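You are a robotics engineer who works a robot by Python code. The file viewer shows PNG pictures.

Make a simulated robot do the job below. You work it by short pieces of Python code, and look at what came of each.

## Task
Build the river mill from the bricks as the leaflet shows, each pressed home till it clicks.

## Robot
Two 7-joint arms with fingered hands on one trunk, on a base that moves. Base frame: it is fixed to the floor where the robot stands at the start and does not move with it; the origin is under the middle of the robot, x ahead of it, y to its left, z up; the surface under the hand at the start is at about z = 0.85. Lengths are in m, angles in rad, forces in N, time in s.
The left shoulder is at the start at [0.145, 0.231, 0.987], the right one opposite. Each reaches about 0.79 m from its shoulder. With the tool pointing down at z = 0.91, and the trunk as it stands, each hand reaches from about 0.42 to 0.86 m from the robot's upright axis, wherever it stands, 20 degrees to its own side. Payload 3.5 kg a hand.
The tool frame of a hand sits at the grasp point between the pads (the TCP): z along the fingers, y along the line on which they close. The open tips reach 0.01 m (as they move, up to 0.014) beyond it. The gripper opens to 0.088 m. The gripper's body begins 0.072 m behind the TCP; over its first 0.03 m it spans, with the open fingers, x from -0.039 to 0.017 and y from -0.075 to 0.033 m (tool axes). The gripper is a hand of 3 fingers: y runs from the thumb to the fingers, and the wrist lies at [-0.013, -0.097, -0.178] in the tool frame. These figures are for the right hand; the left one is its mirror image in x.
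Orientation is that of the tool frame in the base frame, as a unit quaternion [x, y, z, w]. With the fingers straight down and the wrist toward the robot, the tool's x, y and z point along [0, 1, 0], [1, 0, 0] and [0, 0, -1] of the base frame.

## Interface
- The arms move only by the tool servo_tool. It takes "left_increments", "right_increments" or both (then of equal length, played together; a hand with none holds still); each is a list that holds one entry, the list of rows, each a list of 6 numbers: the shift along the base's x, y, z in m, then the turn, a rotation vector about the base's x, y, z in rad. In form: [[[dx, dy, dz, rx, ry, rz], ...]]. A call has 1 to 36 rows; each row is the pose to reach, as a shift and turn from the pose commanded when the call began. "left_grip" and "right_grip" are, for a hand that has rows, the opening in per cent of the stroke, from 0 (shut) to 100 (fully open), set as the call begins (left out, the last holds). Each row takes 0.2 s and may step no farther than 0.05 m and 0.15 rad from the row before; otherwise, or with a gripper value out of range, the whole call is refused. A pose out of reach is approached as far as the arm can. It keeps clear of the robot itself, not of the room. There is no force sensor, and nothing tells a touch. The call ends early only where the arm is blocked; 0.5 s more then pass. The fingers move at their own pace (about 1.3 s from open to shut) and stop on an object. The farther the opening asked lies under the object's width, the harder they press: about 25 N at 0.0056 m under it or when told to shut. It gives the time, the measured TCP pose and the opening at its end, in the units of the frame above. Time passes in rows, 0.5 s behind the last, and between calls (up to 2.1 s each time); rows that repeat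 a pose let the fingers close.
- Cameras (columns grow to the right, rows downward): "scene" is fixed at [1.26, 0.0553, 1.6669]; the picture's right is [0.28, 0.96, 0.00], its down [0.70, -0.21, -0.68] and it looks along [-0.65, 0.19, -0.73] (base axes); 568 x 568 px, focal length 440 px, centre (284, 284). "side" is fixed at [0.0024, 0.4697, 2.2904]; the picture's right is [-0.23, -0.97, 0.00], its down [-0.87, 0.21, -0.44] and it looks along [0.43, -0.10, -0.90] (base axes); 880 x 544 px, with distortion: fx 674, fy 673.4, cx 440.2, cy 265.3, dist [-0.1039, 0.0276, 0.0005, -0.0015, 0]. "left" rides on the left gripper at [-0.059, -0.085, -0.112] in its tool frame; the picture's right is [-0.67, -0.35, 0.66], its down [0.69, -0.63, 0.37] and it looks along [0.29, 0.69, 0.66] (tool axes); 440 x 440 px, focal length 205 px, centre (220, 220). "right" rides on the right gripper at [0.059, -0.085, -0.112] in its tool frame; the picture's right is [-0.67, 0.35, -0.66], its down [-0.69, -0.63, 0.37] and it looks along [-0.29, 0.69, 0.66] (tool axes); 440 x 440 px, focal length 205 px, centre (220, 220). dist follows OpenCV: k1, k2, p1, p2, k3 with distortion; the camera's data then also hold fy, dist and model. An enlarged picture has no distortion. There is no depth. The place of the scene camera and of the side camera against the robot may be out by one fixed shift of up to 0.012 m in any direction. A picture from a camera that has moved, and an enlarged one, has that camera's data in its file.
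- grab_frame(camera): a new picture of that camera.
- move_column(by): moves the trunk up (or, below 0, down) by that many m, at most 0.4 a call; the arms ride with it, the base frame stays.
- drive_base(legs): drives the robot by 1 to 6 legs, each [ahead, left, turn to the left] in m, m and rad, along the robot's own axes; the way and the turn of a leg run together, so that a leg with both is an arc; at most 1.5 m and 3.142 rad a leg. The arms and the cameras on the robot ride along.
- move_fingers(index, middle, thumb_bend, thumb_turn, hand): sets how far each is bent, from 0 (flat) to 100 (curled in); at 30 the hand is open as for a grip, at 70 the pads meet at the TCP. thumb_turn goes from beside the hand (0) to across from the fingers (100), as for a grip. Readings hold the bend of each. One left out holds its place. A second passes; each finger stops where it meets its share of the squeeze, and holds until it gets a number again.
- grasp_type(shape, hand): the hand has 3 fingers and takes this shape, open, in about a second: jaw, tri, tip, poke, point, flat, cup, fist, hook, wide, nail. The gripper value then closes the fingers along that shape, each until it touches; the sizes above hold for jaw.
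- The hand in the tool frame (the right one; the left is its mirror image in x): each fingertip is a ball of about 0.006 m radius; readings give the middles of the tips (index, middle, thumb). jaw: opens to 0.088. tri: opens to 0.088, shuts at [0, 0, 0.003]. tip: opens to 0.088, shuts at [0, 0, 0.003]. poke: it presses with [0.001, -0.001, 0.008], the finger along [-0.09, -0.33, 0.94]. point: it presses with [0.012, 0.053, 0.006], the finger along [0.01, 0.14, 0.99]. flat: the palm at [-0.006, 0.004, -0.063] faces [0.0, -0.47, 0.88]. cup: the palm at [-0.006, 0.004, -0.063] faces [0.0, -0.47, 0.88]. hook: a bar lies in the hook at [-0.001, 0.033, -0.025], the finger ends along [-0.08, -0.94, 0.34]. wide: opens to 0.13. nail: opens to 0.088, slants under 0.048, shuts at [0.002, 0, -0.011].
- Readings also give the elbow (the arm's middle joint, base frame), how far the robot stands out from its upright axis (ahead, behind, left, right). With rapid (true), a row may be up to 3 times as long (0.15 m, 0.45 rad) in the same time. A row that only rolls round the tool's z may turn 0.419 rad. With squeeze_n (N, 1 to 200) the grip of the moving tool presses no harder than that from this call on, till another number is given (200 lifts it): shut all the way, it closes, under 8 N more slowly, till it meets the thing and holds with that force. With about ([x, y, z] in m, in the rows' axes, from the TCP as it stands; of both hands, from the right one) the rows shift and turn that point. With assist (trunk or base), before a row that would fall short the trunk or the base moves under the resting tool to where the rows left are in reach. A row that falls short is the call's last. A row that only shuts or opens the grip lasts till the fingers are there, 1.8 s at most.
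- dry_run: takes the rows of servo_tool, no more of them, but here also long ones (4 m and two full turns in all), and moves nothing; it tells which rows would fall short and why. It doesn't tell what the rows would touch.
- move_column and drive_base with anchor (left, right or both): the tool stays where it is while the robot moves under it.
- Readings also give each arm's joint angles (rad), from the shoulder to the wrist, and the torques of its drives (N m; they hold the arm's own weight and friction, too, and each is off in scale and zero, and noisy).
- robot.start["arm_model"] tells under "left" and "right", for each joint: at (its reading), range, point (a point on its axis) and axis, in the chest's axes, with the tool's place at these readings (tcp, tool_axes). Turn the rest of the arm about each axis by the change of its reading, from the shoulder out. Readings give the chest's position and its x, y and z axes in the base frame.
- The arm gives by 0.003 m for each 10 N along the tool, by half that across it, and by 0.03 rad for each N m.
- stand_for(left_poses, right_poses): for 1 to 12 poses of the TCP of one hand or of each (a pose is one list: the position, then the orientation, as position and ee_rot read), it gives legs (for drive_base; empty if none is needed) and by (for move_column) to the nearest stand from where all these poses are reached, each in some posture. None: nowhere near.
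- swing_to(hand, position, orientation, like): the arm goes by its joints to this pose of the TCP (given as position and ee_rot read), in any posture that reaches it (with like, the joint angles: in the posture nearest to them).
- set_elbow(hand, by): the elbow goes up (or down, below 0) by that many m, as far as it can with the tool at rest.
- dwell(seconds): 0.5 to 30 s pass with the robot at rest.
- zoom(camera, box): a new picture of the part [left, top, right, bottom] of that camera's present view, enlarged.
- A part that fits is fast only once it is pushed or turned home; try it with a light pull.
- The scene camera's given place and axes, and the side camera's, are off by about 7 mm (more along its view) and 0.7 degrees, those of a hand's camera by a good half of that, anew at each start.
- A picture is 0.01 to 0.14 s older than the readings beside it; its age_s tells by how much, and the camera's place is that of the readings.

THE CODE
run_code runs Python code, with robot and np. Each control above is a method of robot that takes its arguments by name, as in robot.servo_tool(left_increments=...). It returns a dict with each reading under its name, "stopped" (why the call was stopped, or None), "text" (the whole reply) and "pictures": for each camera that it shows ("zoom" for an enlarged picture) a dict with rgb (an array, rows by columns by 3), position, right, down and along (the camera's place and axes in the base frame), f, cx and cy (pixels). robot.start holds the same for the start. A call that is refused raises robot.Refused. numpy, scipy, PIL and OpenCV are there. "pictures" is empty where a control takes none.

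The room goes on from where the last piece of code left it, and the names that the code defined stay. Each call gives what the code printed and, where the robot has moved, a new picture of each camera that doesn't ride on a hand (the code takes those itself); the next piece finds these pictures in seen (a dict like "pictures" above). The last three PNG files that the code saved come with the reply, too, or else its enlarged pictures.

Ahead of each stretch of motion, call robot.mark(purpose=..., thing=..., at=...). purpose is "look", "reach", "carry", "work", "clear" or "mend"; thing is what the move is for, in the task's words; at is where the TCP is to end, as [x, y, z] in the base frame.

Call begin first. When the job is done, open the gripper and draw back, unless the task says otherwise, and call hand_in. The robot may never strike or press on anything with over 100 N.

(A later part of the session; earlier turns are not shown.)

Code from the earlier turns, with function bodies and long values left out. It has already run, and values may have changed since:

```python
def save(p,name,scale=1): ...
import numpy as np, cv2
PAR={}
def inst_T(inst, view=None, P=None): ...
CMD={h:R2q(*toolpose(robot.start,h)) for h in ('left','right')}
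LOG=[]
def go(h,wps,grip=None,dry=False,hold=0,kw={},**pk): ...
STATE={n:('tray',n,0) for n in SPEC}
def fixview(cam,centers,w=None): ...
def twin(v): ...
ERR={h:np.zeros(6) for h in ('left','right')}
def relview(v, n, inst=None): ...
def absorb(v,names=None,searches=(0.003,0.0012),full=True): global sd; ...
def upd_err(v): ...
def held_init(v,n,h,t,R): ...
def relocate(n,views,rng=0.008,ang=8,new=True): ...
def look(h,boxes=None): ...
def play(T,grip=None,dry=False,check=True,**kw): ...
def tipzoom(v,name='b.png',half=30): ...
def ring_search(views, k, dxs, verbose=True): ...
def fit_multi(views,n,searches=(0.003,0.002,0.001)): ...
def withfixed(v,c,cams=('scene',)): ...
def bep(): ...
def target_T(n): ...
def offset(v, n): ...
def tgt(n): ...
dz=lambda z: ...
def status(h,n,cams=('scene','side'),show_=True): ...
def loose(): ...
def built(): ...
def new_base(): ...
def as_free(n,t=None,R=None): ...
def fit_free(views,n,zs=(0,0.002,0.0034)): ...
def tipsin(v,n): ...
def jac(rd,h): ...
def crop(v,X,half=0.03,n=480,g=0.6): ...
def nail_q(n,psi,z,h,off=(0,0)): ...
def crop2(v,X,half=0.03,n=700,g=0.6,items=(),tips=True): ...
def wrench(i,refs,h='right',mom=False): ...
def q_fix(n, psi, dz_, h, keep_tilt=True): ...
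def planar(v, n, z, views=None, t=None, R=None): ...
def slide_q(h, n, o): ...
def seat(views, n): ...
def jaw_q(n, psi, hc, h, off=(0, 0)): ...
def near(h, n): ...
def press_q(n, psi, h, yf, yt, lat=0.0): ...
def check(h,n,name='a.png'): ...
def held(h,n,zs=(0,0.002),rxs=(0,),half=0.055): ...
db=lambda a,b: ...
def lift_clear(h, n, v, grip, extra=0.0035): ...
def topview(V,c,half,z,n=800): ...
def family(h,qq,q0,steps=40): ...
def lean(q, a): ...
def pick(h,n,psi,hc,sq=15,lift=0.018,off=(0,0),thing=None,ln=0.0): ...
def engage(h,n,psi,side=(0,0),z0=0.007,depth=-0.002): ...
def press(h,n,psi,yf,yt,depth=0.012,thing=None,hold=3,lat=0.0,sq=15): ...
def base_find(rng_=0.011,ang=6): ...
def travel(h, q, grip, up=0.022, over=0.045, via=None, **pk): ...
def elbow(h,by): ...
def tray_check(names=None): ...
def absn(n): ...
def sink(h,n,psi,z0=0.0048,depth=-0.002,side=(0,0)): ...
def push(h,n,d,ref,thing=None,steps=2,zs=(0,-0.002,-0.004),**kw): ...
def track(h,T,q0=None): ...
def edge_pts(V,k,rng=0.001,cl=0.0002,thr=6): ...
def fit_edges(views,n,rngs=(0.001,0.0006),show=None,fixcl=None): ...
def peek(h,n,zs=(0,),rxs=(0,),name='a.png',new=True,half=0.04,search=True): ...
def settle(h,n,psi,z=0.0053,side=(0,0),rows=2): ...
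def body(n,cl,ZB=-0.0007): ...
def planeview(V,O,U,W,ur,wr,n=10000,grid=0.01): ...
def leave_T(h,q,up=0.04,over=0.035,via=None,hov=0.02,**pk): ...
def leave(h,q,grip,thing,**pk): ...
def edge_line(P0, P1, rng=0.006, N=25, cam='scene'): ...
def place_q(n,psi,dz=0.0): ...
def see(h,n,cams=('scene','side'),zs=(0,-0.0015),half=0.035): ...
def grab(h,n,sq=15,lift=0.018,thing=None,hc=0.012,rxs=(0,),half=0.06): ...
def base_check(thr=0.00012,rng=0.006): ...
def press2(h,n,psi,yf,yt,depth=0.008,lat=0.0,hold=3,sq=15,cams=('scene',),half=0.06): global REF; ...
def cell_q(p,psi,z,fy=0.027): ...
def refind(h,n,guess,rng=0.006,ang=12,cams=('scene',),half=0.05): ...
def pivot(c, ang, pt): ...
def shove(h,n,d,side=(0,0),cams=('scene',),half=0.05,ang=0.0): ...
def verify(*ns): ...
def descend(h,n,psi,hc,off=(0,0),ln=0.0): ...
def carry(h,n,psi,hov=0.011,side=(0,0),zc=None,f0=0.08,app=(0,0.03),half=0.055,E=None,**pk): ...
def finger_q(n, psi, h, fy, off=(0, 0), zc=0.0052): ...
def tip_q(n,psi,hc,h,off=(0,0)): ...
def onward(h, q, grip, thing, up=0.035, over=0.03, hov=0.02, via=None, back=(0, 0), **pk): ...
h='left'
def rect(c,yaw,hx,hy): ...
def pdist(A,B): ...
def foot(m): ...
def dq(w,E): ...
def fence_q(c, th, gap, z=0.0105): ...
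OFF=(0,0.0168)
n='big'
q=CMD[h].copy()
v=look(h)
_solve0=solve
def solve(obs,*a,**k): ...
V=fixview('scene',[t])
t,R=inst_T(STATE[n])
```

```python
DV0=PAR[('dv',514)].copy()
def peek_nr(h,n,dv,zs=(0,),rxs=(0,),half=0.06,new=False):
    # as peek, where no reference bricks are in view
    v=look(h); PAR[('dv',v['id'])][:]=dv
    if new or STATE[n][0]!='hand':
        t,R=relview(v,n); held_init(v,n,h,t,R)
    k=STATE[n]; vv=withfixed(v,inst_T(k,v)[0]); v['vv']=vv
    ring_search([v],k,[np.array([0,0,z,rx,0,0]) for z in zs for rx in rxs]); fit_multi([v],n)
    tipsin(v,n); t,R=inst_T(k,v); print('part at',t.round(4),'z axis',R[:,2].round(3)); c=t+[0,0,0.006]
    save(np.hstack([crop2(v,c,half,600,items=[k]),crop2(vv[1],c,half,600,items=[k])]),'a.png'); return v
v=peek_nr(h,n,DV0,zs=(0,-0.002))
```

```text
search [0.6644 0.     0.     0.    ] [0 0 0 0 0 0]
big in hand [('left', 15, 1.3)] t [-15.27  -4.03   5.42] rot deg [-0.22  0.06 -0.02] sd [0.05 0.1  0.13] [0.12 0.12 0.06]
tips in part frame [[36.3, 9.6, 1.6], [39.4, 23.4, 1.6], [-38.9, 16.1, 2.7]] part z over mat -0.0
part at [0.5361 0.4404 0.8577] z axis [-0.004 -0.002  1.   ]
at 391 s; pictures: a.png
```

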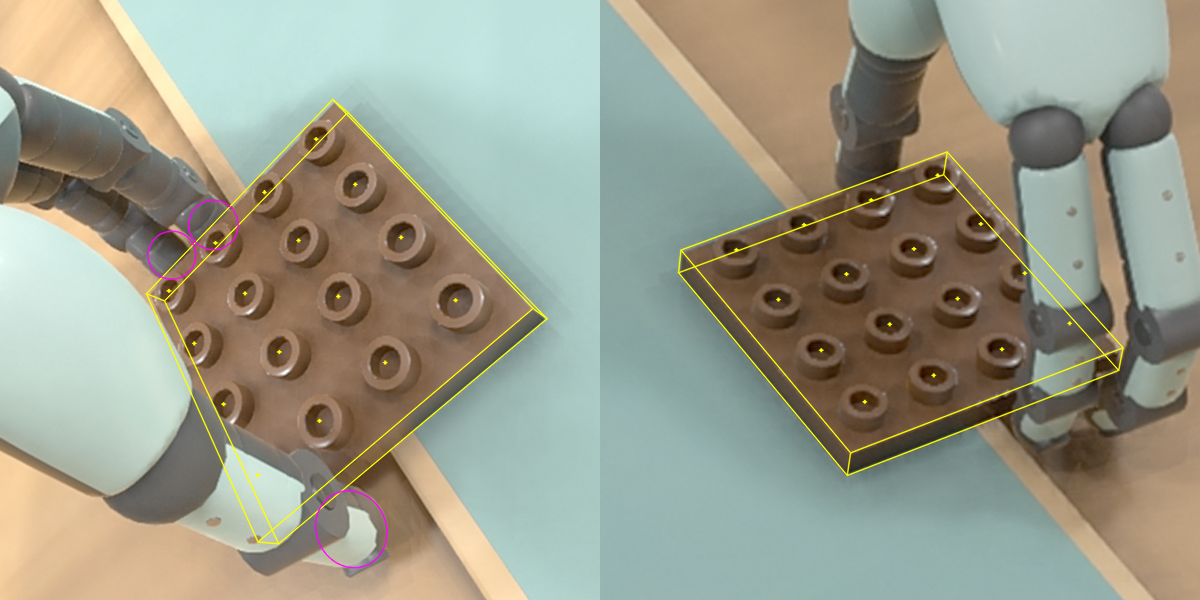

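```python
robot.mark(purpose='carry',thing='brown 4x4 plate',at=[float(x) for x in place_q(n,11,0)[:3]])
go(h,[CMD[h]+dz(0.015)],n=3)
v=peek_nr(h,n,DV0,zs=(0,0.002,0.004),rxs=(0,))
```

```text
left t 392.4 pos [0.5356 0.456  0.8792] psi 8.9 err mm [-1.1 -1.5 -0. ] mrad [ 7. -3. -1.] gap 0.0603 tips [[-4.8, 31.7, 3.0], [9.9, 32.3, 2.8], [0.7, -39.7, 3.3]]
search [ 5.527e-01  0.000e+00 -3.000e-04 -3.490e-02] [0 0 0 0 0 0]
big in hand [('left', 15, 0.4)] t [-15.14  -3.88   5.52] rot deg [0.25 2.4  1.23] sd [0.05 0.1  0.13] [0.13 0.12 0.06]
tips in part frame [[35.6, 10.3, 2.5], [36.2, 25.0, 2.1], [-35.8, 16.0, 1.2]] part z over mat 14.9
part at [0.5332 0.4417 0.8726] z axis [ 0.012 -0.042  0.999]
at 392 s; pictures: scene, side, a.png
```

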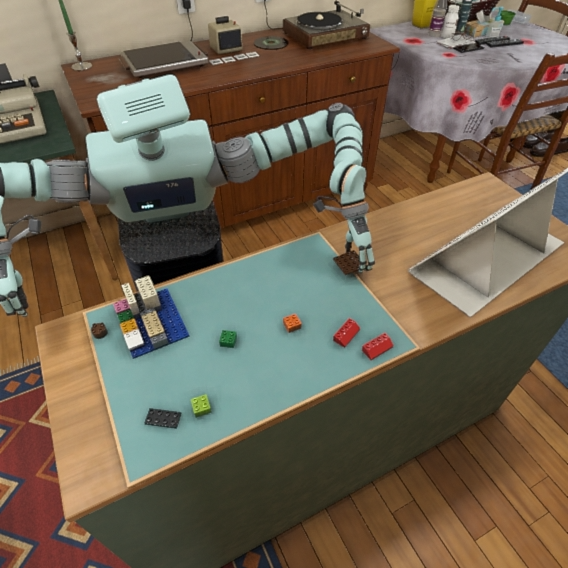

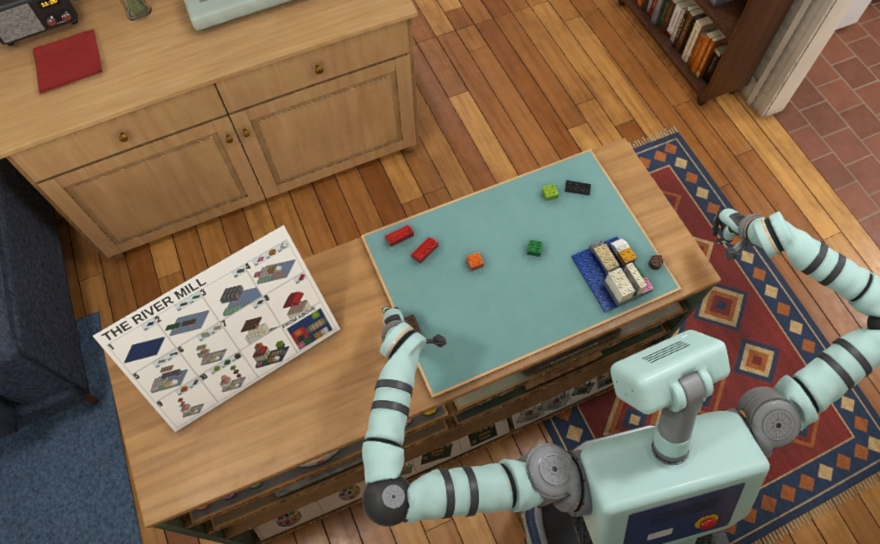

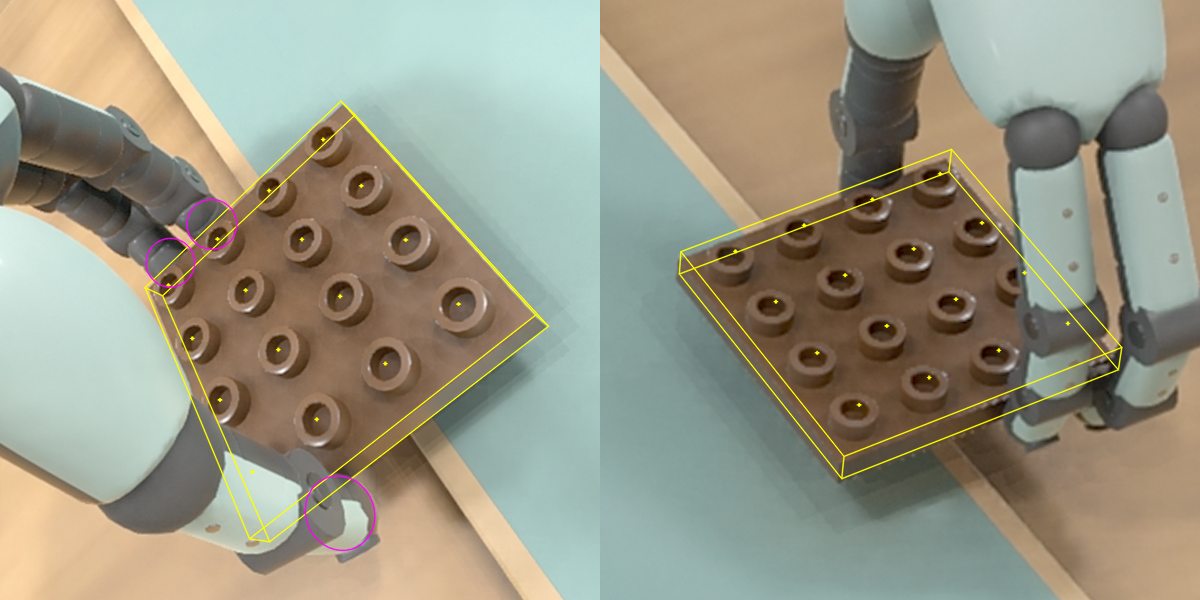

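```python
E=np.array([0.0008,-0.0014,-0.0014,0.003,0.002,0.002])
print(place_q(n,11,0.013))
v,o=carry(h,n,11,hov=0.013,app=(0,0.04),E=E,half=0.06,acc=3)
```

```text
[ 0.5253775  -0.05497136  0.93976646 -0.03763896 -0.01801744  0.19707649]
rows 19 elbow min 1.06 margin 0.27
left t 397.2 pos [ 0.5245 -0.0542  0.941 ] psi 11.0 err mm [-0.1 -0.6 -0.2] mrad [ 3. -1. -4.] gap 0.0616 tips [[-5.5, 31.3, 4.2], [10.0, 31.1, 3.5], [0.7, -39.7, 3.3]]
[0.3953, 0.2163, 1.1553]
base moved mm [-0.02  0.01] deg -0.01 n 59 res 0.3 same
[('base', 3, 1.1), ('gplate', 4, 0.4), ('bplate', 1, 4.3), ('pink', 4, 0.4), ('amber', 4, 0.5), ('white', 2, 0.9), ('arch', 2, 0.7), ('tan', 4, 0.4)] dv [-0.8 -0.4 -1.9 -1.2 -0.6  2.6]
err [-0.5 -1.3 -0.2  4.1  2.4 -3.7]
search [ 7.815e-01  0.000e+00 -3.000e-04  0.000e+00] [0 0 0 0 0 0]
big in hand [('left', 15, 0.6), ('scene', 8, 0.7)] t [-15.13  -3.6    6.03] rot deg [0.12 3.34 0.66] sd [0.02 0.03 0.03] [0.08 0.1  0.05]
big edges [102, 83] inl 197/238 shift [-0.05  0.05  0.05  1.55 -5.09  0.43] sd [0.02 0.03 0.04 1.4  1.92 0.79] cl 0.20
tips in part frame [[35.0, 9.3, 1.7], [35.0, 24.8, 1.6], [-36.0, 16.5, 1.6]] part z over mat 77.7
big off home: mm [-0.97  0.34 13.62] yaw 0.23 lean deg [-0.05 -0.71]
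at 397 s; pictures: scene, side, a.png
```

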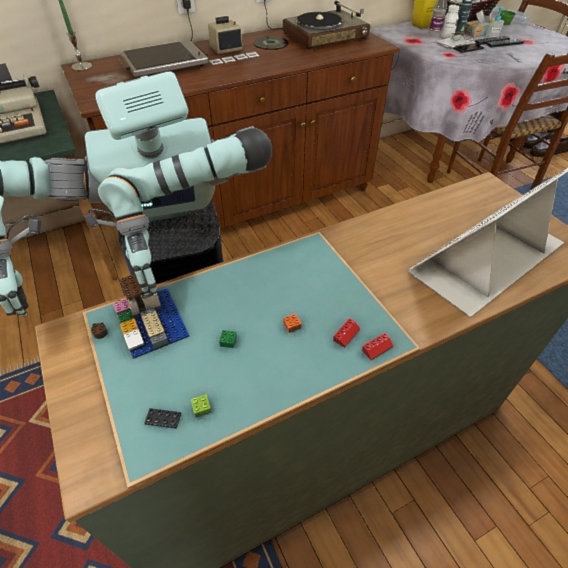

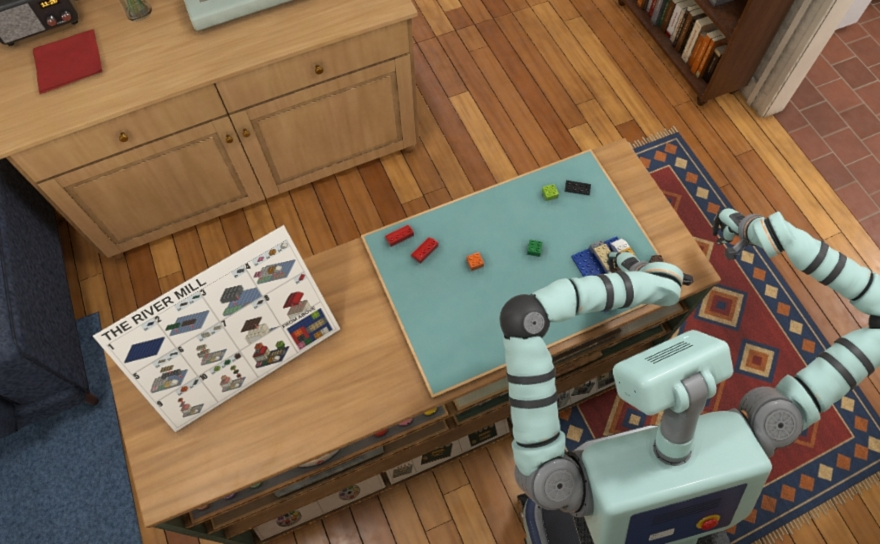

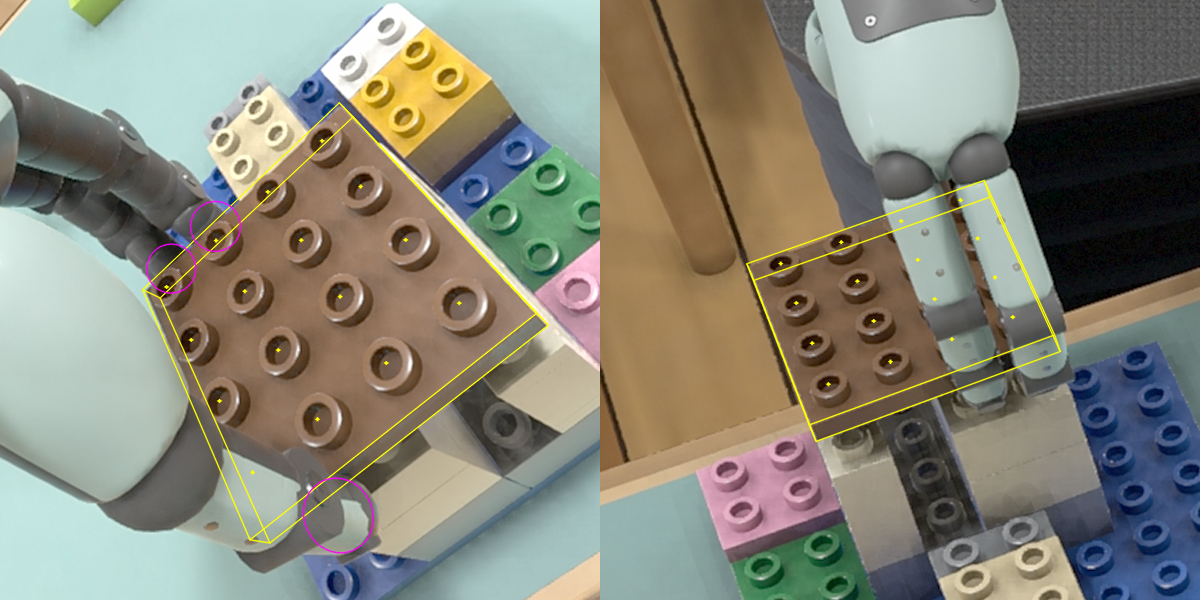

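```python
v,o=settle(h,n,11,z=0.0058)
```

```text
left t 398.1 pos [ 0.5249 -0.0554  0.932 ] psi 11.0 err mm [-0.7 -1.7 -1.2] mrad [ 1. -1.  0.] gap 0.0616 tips [[-5.5, 31.3, 4.2], [10.0, 31.1, 3.5], [0.7, -39.7, 3.3]]
[('base', 4, 0.3), ('gplate', 4, 0.3), ('bplate', 1, 8.2), ('pink', 4, 0.3), ('amber', 4, 0.5), ('white', 2, 0.5), ('arch', 2, 0.2), ('tan', 4, 0.2)] dv [-0.8 -0.8 -0.8  0.5  0.2 -1. ]
err [-0.2 -1.3 -0.9  5.3 -1.   0.7]
search [1.0972 0.     0.     0.    ] [0 0 0 0 0 0]
big in hand [('left', 15, 0.8), ('scene', 8, 1.2)] t [-15.11  -3.61   6.04] rot deg [0.13 3.33 0.65] sd [0.02 0.03 0.03] [0.09 0.1  0.05]
big edges [103, 80] inl 198/236 shift [-0.04  0.04  0.02  2.19 -4.22  0.42] sd [0.02 0.03 0.04 1.41 1.9  0.83] cl 0.20
tips in part frame [[35.0, 9.3, 1.7], [35.0, 24.8, 1.6], [-35.9, 16.4, 1.6]] part z over mat 69.2
big off home: mm [ 0.33 -0.05  5.08] yaw 0.26 lean deg [-0.14 -0.07]
at 398 s; pictures: scene, side, a.png
```

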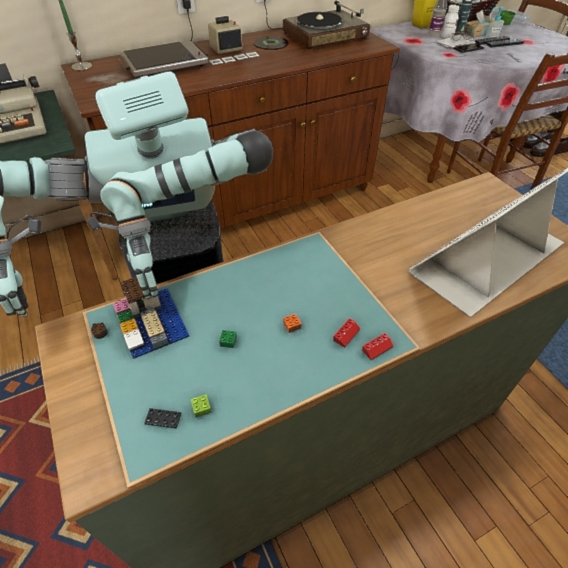

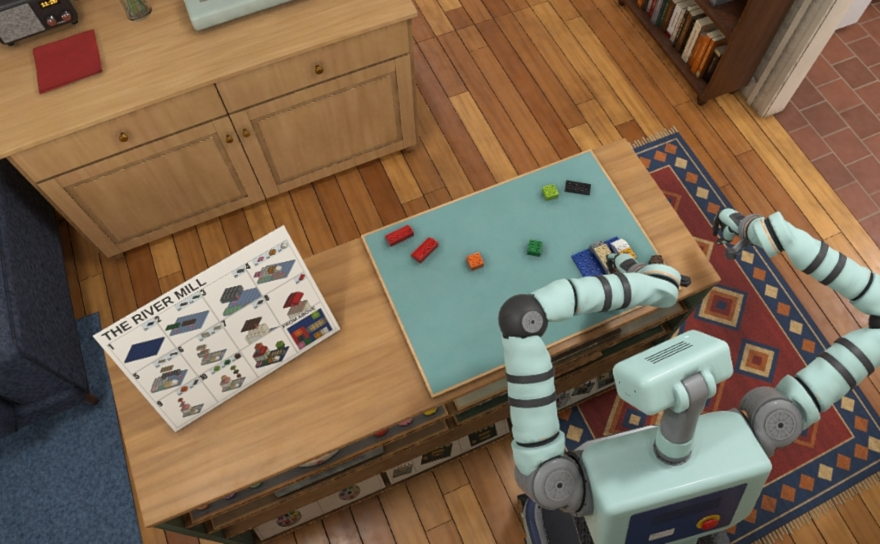

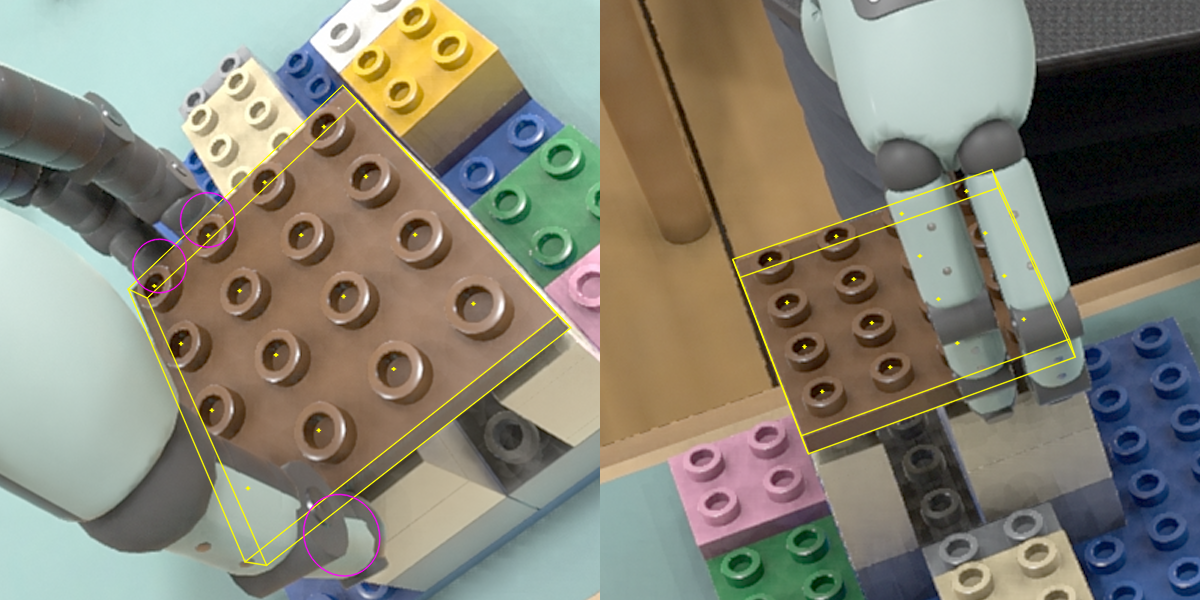

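```python
REF=len(LOG)-1
q=place_q(n,11,0)-ERR[h]
play({h:np.array([q+dz(0.0042),q+dz(0.002),q+dz(0.0002)])})
print('force',wrench(len(LOG)-1,[REF],h)[0]); base_check(); v=peek(h,n,zs=(0,-0.002),new=False,half=0.055); o=offset(v,n)
```

```text
left t 399.0 pos [ 0.5249 -0.056   0.929 ] psi 10.9 err mm [-0.5 -2.3  0.7] mrad [ 6. -5.  3.] gap 0.0623 tips [[-5.5, 31.3, 4.2], [10.0, 31.1, 3.5], [0.3, -39.7, 3.5]]
force [-1.2  1.1 -5.2]
base moved mm [0.09 0.1 ] deg -0.10 n 62 res 0.3 NEW
[('base', 5, 0.3), ('gplate', 4, 0.5), ('pink', 4, 0.5), ('amber', 4, 0.6), ('white', 2, 0.7), ('arch', 2, 0.7), ('tan', 6, 0.6)] dv [-0.9  1.3 -0.4  0.9  0.5  0.2]
err [ 0.2 -1.7  0.8  6.1 -6.2  5.5]
search [ 9.131e-01 -3.000e-04  3.000e-04  0.000e+00] [ 0.     0.    -0.002  0.     0.     0.   ]
big in hand [('left', 14, 0.6), ('scene', 8, 1.2)] t [-14.77  -3.81   4.57] rot deg [0.61 2.6  1.01] sd [0.02 0.03 0.04] [0.09 0.1  0.05]
big edges [90, 86] inl 193/227 shift [-0.06  0.03  0.02  2.16 -3.93 -0.34] sd [0.03 0.03 0.04 1.4  2.09 0.92] cl 0.20
tips in part frame [[35.1, 9.1, 0.7], [35.1, 24.6, 0.7], [-35.8, 15.4, -0.2]] part z over mat 67.5
big off home: mm [ 0.02 -0.29  3.4 ] yaw 0.05 lean deg [0.19 0.73]
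at 399 s; pictures: scene, side, a.png
```

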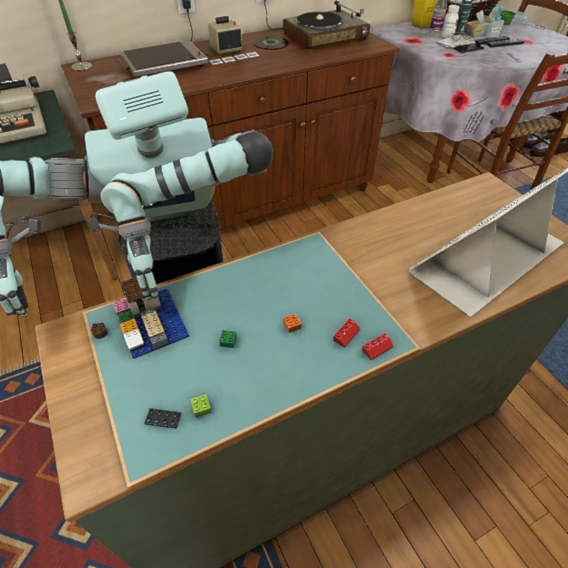

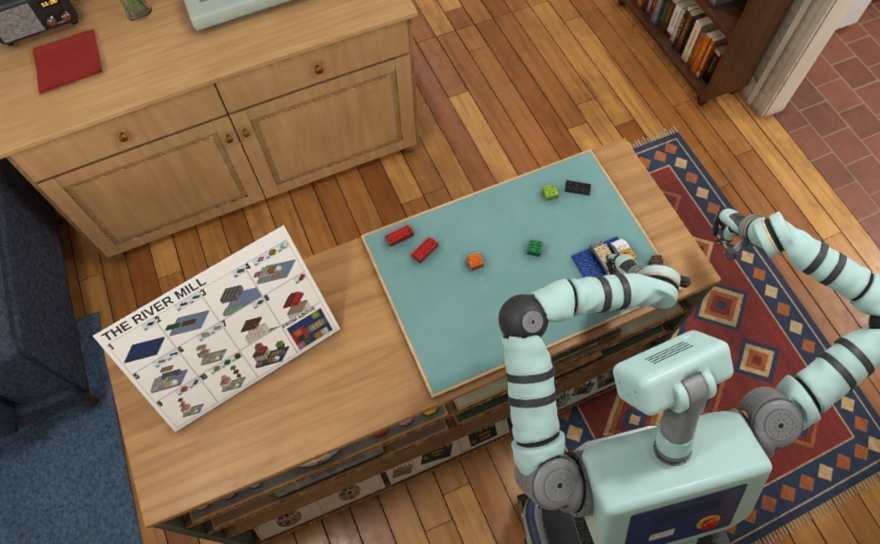

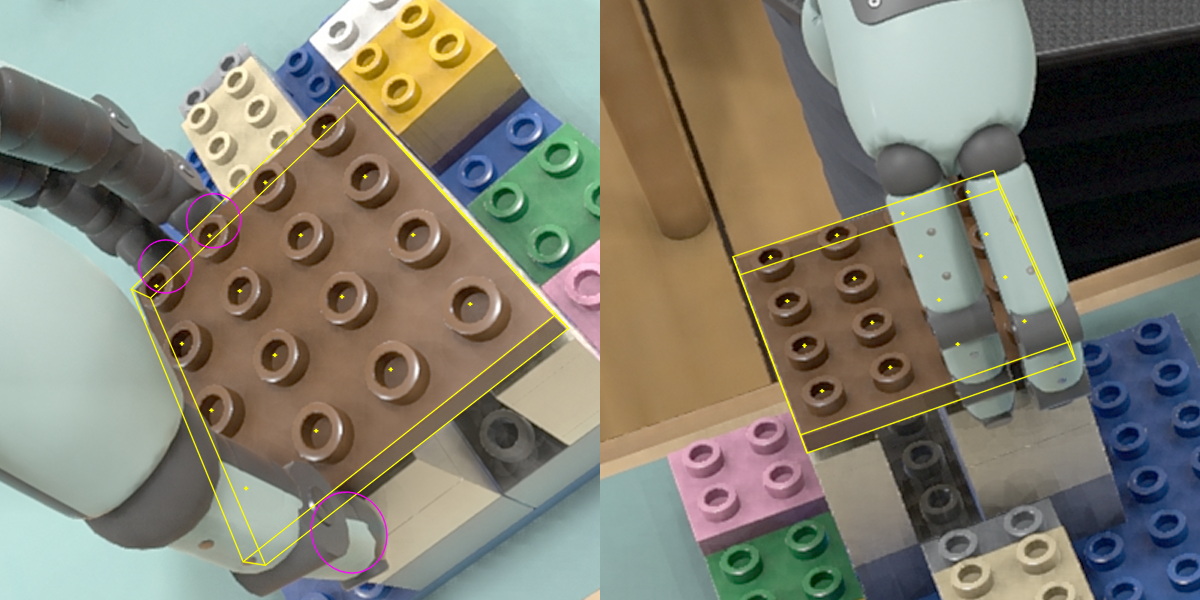

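```python
for i,(rd,cm) in enumerate(LOG):
    if 300<rd['t']<350:
        print(i,round(rd['t'],1),(cm['left'][:3]*1e3).round(1),(cm['left'][3:]*1e3).round(0),((np.array(rd['left_position'])-cm['left'][:3])*1e3).round(1),(np.array(rd['left_fingertips'])*1e3).round(0).tolist())
```

```text
159 301.6 [622.9 -42.8 901.9] [  -26.     7. -1423.] [ 0.2 -3.5 -2. ] [[-4.0, 19.0, 3.0], [9.0, 19.0, 3.0], [0.0, -21.0, 3.0]]
160 303.1 [622.  -42.7 896.6] [  -15.    43. -1433.] [ 0.4 -2.4 -0.4] [[-5.0, 19.0, 2.0], [9.0, 19.0, 3.0], [0.0, -21.0, 3.0]]
161 304.1 [622.  -43.2 891.1] [   -8.    37. -1436.] [ 1.2 -2.3  0.5] [[-6.0, 19.0, 3.0], [9.0, 19.0, 3.0], [0.0, -20.0, 1.0]]
162 308.0 [611.6 -47.4 915.7] [  0.   3. 162.] [-0.5 -1.5 -1.6] [[-6.0, 24.0, 3.0], [11.0, 24.0, 2.0], [1.0, -24.0, 1.0]]
163 309.3 [602.  -46.8 904.1] [ -1.   3. 168.] [-0.2 -1.7  1. ] [[-4.0, 24.0, 4.0], [10.0, 23.0, 3.0], [1.0, -24.0, 1.0]]
164 310.4 [602.7 -46.2 902.2] [ 16. -95. 168.] [-3.4 -2.2  3.5] [[-5.0, 24.0, 4.0], [10.0, 24.0, 5.0], [0.0, -25.0, 3.0]]
165 311.3 [602.6 -45.7 894.2] [ 16. -95. 168.] [-2.5 -3.5  7.2] [[-5.0, 24.0, 3.0], [9.0, 24.0, 4.0], [0.0, -25.0, 2.0]]
166 312.2 [602.6 -45.7 891.2] [ 12. -71. 168.] [-2.6 -3.6  9.7] [[-4.0, 24.0, 4.0], [9.0, 21.0, 4.0], [-1.0, -24.0, 2.0]]
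167 314.8 [667.1 163.1 894.7] [  0.   2. -51.] [-1.3 -0.9 -1.7] [[-4.0, 27.0, 4.0], [9.0, 27.0, 2.0], [-0.0, -28.0, 2.0]]
168 315.7 [668.  163.1 877.3] [ -3.   4. -53.] [ 0.   0.1 -0.8] [[-4.0, 27.0, 4.0], [9.0, 27.0, 2.0], [-0.0, -28.0, 2.0]]
169 316.8 [668.  163.1 877.3] [ -3.   4. -53.] [-0.1  0.  -0.6] [[-5.0, 18.0, 3.0], [9.0, 17.0, 3.0], [0.0, -22.0, 2.0]]
170 317.9 [668.  163.1 903.3] [ -3.   4. -53.] [-0.1 -1.7 -1.2] [[-6.0, 17.0, 2.0], [10.0, 18.0, 4.0], [0.0, -20.0, 2.0]]
171 321.5 [521.9 -44.4 913.7] [-1.000e+00 -1.700e+01 -1.394e+03] [ 2.4 -1.3 -1.7] [[-6.0, 17.0, 2.0], [9.0, 18.0, 3.0], [0.0, -20.0, 2.0]]
172 322.3 [520.5 -44.8 908.2] [-1.000e+00  4.000e+00 -1.393e+03] [ 0.7 -1.7 -0.4] [[-6.0, 17.0, 2.0], [9.0, 18.0, 3.0], [0.0, -20.0, 2.0]]
173 323.4 [521.4 -45.2 900.9] [   -4.     8. -1392.] [ 0.2 -1.9  4.3] [[-6.0, 17.0, 2.0], [9.0, 18.0, 3.0], [0.0, -20.0, 2.0]]
174 324.1 [521.4 -45.2 892.9] [   -4.     8. -1392.] [ 0.3 -2.2  7.1] [[-6.0, 16.0, 3.0], [9.0, 17.0, 2.0], [-0.0, -22.0, 2.0]]
175 325.8 [513.2 -11.4 924.4] [    0.     6. -1406.] [-0.7 -0.7 -0.1] [[-5.0, 32.0, 4.0], [9.0, 32.0, 3.0], [-0.0, -33.0, 2.0]]
176 326.8 [513.6 -12.1 905.9] [    0.     6. -1406.] [-1.  -2.9  8.1] [[-6.0, 32.0, 3.0], [9.0, 32.0, 2.0], [-0.0, -33.0, 2.0]]
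177 327.7 [514.2  -8.4 903.4] [    0.     6. -1406.] [-1.1 -1.6  8.4] [[-4.0, 33.0, 3.0], [9.0, 33.0, 3.0], [0.0, -35.0, 3.0]]
178 328.3 [514.   -7.  901.4] [    0.     6. -1406.] [-0.9 -2.7 10.4] [[-5.0, 33.0, 4.0], [9.0, 33.0, 3.0], [0.0, -35.0, 3.0]]
179 332.8 [491.4 389.4 893.4] [  -4.    0. -110.] [ 1.  -3.  -0.8] [[-5.0, 43.0, 3.0], [9.0, 43.0, 3.0], [0.0, -44.0, 1.0]]
180 333.8 [491.5 390.6 872.3] [  -3.    4. -112.] [ 0.2 -1.2 -1.8] [[-5.0, 43.0, 3.0], [9.0, 43.0, 3.0], [0.0, -44.0, 1.0]]
181 334.9 [491.5 390.6 872.3] [  -3.    4. -112.] [ 0.2 -1.2 -1.8] [[-5.0, 35.0, 3.0], [9.0, 36.0, 2.0], [-0.0, -36.0, 3.0]]
182 335.9 [491.5 390.6 890.3] [  -3.    4. -112.] [ 0.1 -0.8 -0.4] [[-5.0, 35.0, 3.0], [10.0, 35.0, 2.0], [1.0, -36.0, 3.0]]
183 340.2 [523.7 -53.  927.3] [-20.   4. 208.] [ 0.7 -2.   0.2] [[-5.0, 35.0, 3.0], [10.0, 35.0, 2.0], [1.0, -36.0, 3.0]]
184 341.1 [522.7 -53.5 921.1] [-26.   3. 208.] [-0.4 -0.3  0. ] [[-5.0, 35.0, 3.0], [10.0, 35.0, 2.0], [1.0, -36.0, 3.0]]
185 342.1 [522.3 -54.5 914.4] [-33.  -1. 207.] [ 1.3 -0.3  3.3] [[-4.0, 35.0, 3.0], [10.0, 35.0, 2.0], [1.0, -36.0, 3.0]]
186 343.3 [522.4 -54.6 945.8] [-19. -24. 205.] [ 1.3 -2.5 -2. ] [[-5.0, 40.0, 4.0], [10.0, 40.0, 3.0], [1.0, -41.0, 2.0]]
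187 344.3 [522.6 -55.  943.8] [ 13. -77. 201.] [ 0.  -0.1 -0.8] [[-4.0, 25.0, 4.0], [9.0, 26.0, 3.0], [0.0, -25.0, 2.0]]
188 345.6 [522.5 -54.4 923.8] [ 13. -77. 201.] [-0.4 -3.4 12.5] [[-4.0, 25.0, 4.0], [9.0, 24.0, 3.0], [1.0, -21.0, 1.0]]
189 346.7 [525.1 -53.8 924. ] [ -4.   6. 201.] [ 0.5 -2.6 11.8] [[-5.0, 23.0, 3.0], [9.0, 22.0, 3.0], [0.0, -24.0, 3.0]]
190 347.4 [523.9 -54.1 924. ] [  2. -23. 201.] [ 0.4 -0.6 11. ] [[-5.0, 25.0, 3.0], [10.0, 24.0, 3.0], [-0.0, -22.0, 2.0]]
at 399 s; pictures: none, as the robot has not moved
```

```python
q,g=press_q(n,11,h,0.024,-0.024,0.0015); E=np.array([-0.0002,-0.0015,-0.0008,0.004,-0.001,0.001]); q=lean(q,-0.015)-E; c=CMD[h].copy(); print(g,q-c)
robot.mark(purpose='work',thing='brown 4x4 plate',at=[float(x) for x in (q+dz(-0.009))[:3]])
top=c.copy(); top[2]=q[2]+0.010
play({h:np.array([c+dz(0.0005),c+dz(0.002),c+(top-c)*0.5,top+(q+dz(0.010)-top)*0.3])},{h:82},squeeze_n=15)
c=CMD[h].copy(); m=q+dz(0.009)
play({h:np.array([c+(m-c)*0.5,c+(m-c)*0.9,m+dz(-0.002)])},{h:g}); REF=len(LOG)-1
t,R=target_T(n); as_free(n,t+[0,0,0.003],R); v,o=see(h,n,cams=('scene',),zs=(0,0.001),half=0.055); upd_err(v)
```

```text
40.11299435028249 [-0.0003975  -0.01591864  0.01417857  0.05372     0.00537846  0.01118004]
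left t 401.2 pos [ 0.5254 -0.0605  0.9511] psi 10.9 err mm [ 0.1 -2.1 -1.3] mrad [ 3. -0. -0.] gap 0.0732 tips [[-5.3, 41.7, 3.9], [11.2, 40.5, 3.2], [0.1, -41.6, 4.0]]
left t 402.3 pos [ 0.5251 -0.0705  0.9495] psi 11.3 err mm [ 0.1 -0.9  0.1] mrad [ 5.  3. -1.] gap 0.0378 tips [[-3.7, 24.0, 4.0], [9.9, 24.5, 2.5], [0.4, -27.3, 2.9]]
[('base', 3, 0.7), ('gplate', 4, 0.7), ('bplate', 1, 1.2), ('pink', 4, 0.2), ('amber', 4, 1.0), ('white', 2, 0.2), ('arch', 2, 0.6), ('tan', 5, 0.2), ('round', 4, 0.6)] dv [-0.4  0.5 -0.1 -2.4 -0.7  0.3]
err [-0.1 -1.1 -1.1  3.7  1.7 -0.5]
score 0.79 [('left', 10, 0.8), ('scene', 8, 1.0)]
big edges [128, 103] inl 246/274 shift [ 0.01 -0.01  0.    0.17  0.39  0.1 ] sd [0.03 0.02 0.03 1.34 1.29 0.68] cl 0.30
big off home: mm [ 0.06 -0.09  3.53] yaw 0.02 lean deg [0.09 0.52]
tips in part frame [[24.1, -4.0, 19.3], [24.6, 9.6, 21.0], [-27.2, 0.2, 19.8]] part z over mat 67.6
at 402 s; pictures: scene, side, a.png
```

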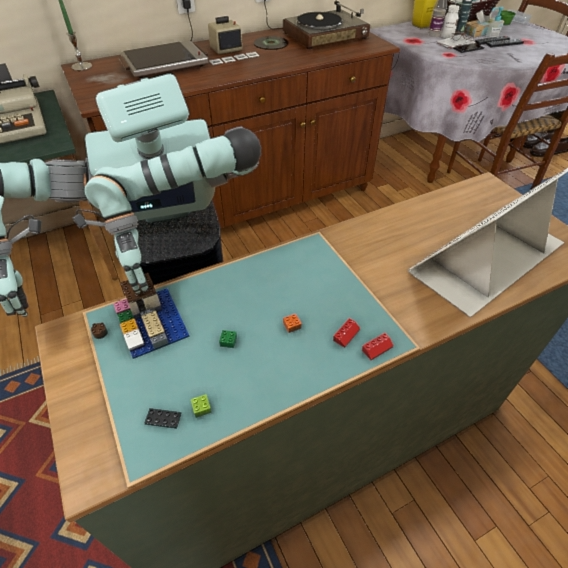

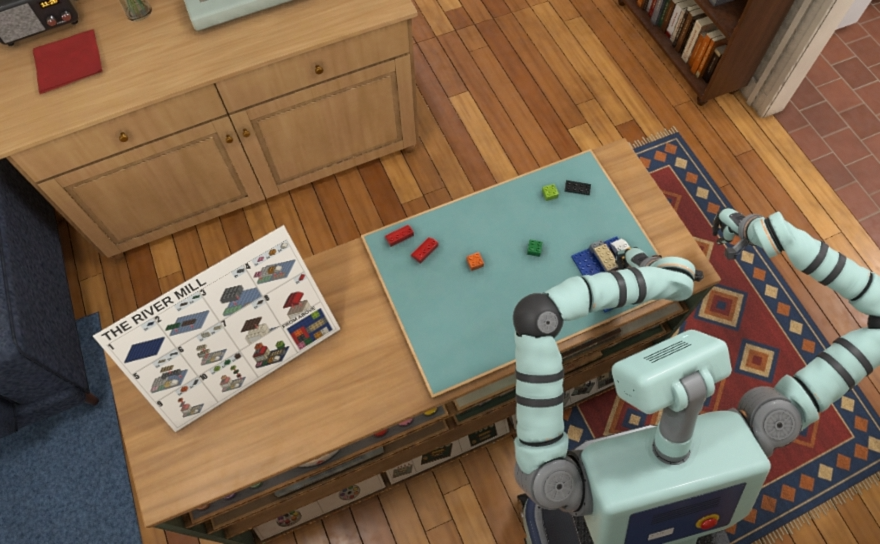

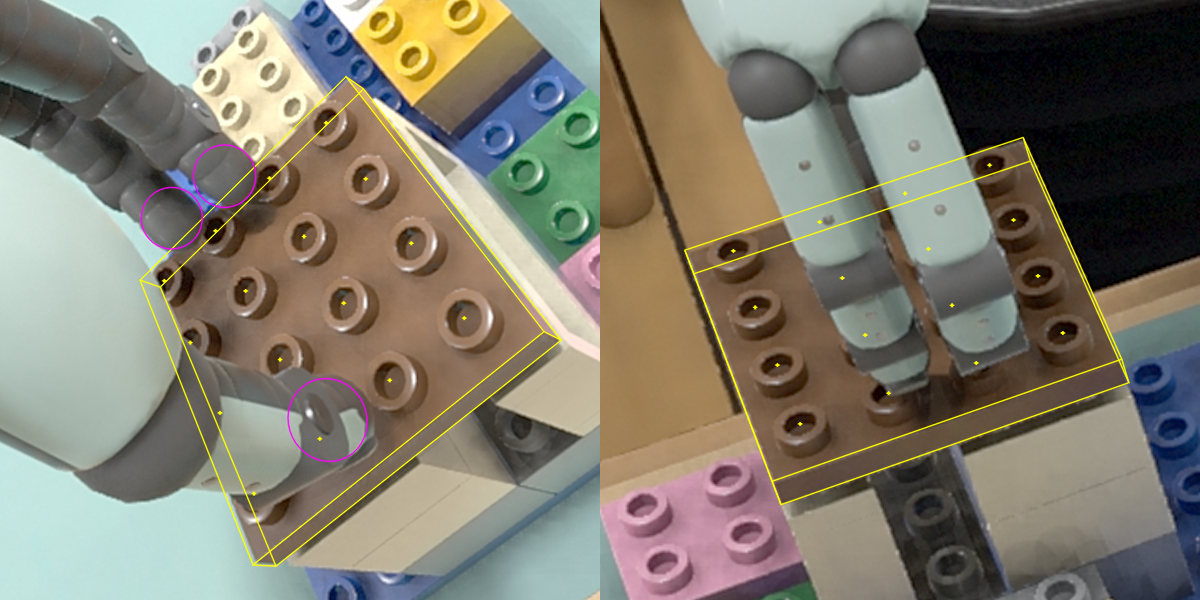

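```python
q,g=press_q(n,11,h,0.024,-0.024,0.0012); q=lean(q,-0.03)-ERR[h]; print(q-CMD[h])
play({h:np.array([q+dz(0.003),q+dz(-0.001),q+dz(-0.005),q+dz(-0.009)])})
print('force',wrench(len(LOG)-1,[REF],h)[0]); base_check(); t,R=target_T(n); as_free(n,t,R); v,o=see(h,n,cams=('scene',),zs=(0,0.001,0.002,0.003),half=0.055)
```

```text
[-2.64055228e-05 -6.93910619e-04 -6.74921392e-03  3.23765700e-03
 -1.73604578e-02  1.50571937e-03]
left t 403.4 pos [ 0.5259 -0.072   0.943 ] psi 11.4 err mm [ 0.9 -1.7  9.3] mrad [-1. -6.  0.] gap 0.0362 tips [[-5.3, 24.2, 3.2], [8.4, 24.0, 1.9], [0.2, -22.7, 1.9]]
force [ -6.9   4.  -29.4]
base moved mm [0.01 0.02] deg -0.00 n 61 res 0.3 same
[('base', 3, 0.9), ('gplate', 4, 0.8), ('bplate', 1, 7.2), ('pink', 4, 0.3), ('amber', 4, 1.0), ('white', 2, 0.4), ('arch', 2, 0.4), ('tan', 3, 0.2), ('round', 4, 1.0)] dv [-1.4  0.7 -1.  -3.1  0.3  1.1]
err [-0.2 -1.5  9.7 -0.5 -6.1 -1.6]
score 0.60 [('left', 8, 0.4), ('scene', 7, 0.3)]
big edges [121, 101] inl 232/259 shift [-0.01 -0.    0.01  0.26  1.71  0.42] sd [0.03 0.02 0.03 1.3  1.36 0.76] cl 0.30
big off home: mm [ 0.02 -0.08  1.51] yaw 0.01 lean deg [-1.7  -1.38]
tips in part frame [[24.6, -6.0, 17.2], [24.4, 7.8, 18.1], [-22.3, -0.4, 18.0]] part z over mat 65.6
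at 403 s; pictures: scene, side, a.png
```

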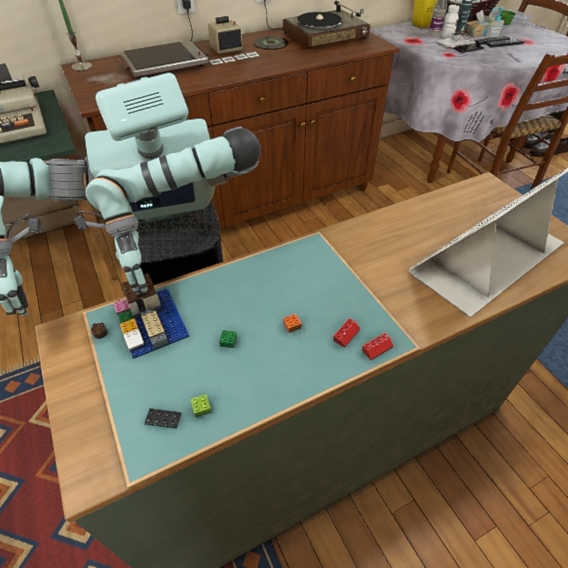

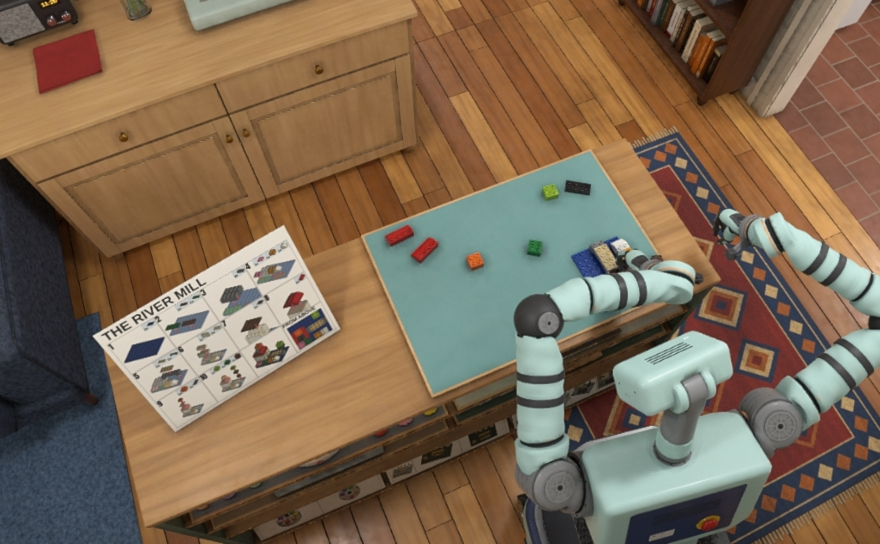

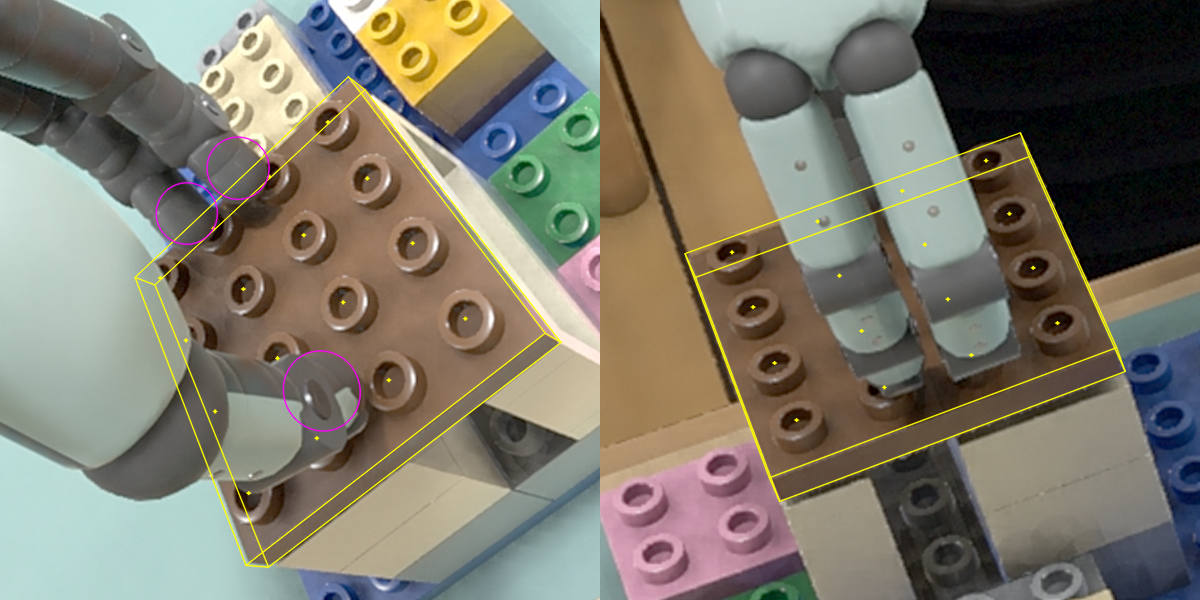

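```python
c=CMD[h].copy(); q=lean(c,0.045); q[3:5]+=-0.04*np.array([np.cos(c[5]),np.sin(c[5])]); q+=dz(-0.004)+db(0,0.0008)
play({h:np.array([c+(q-c)*0.5,q])})
print('force',wrench(len(LOG)-1,[REF],h)[0]); base_check(); t,R=target_T(n); as_free(n,t,R); v,o=see(h,n,cams=('scene',),zs=(0,0.001,0.002,0.003),half=0.055)
```

```text
left t 404.1 pos [ 0.5262 -0.0704  0.9426] psi 11.4 err mm [ 1.4 -0.9 12.9] mrad [  3. -14.   0.] gap 0.0356 tips [[-5.3, 22.9, 2.8], [9.0, 22.3, 3.5], [0.2, -22.7, 1.9]]
force [ -9.4   8.4 -35.4]
base moved mm [-0.01  0.02] deg -0.01 n 61 res 0.3 same
[('base', 3, 0.6), ('gplate', 4, 0.6), ('bplate', 2, 8.2), ('pink', 4, 0.3), ('amber', 4, 1.0), ('white', 2, 0.2), ('arch', 2, 0.3), ('tan', 3, 0.4), ('round', 4, 0.9)] dv [-0.7  0.5 -0.3 -1.7  1.4  0.7]
err [  0.8  -1.3  12.3   2.5 -13.7  -0.9]
score 0.82 [('left', 8, 0.3), ('scene', 7, 0.8)]
big edges [107, 106] inl 227/250 shift [ 0.02 -0.01  0.03  1.23 -0.13 -0.01] sd [0.03 0.02 0.03 1.35 1.37 0.73] cl 0.33
big off home: mm [-0.   -0.07 -0.07] yaw 0.02 lean deg [-0.03 -0.12]
tips in part frame [[23.8, -5.7, 17.6], [23.2, 8.5, 16.3], [-21.8, -0.2, 18.3]] part z over mat 64.0
at 404 s; pictures: scene, side, a.png
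```

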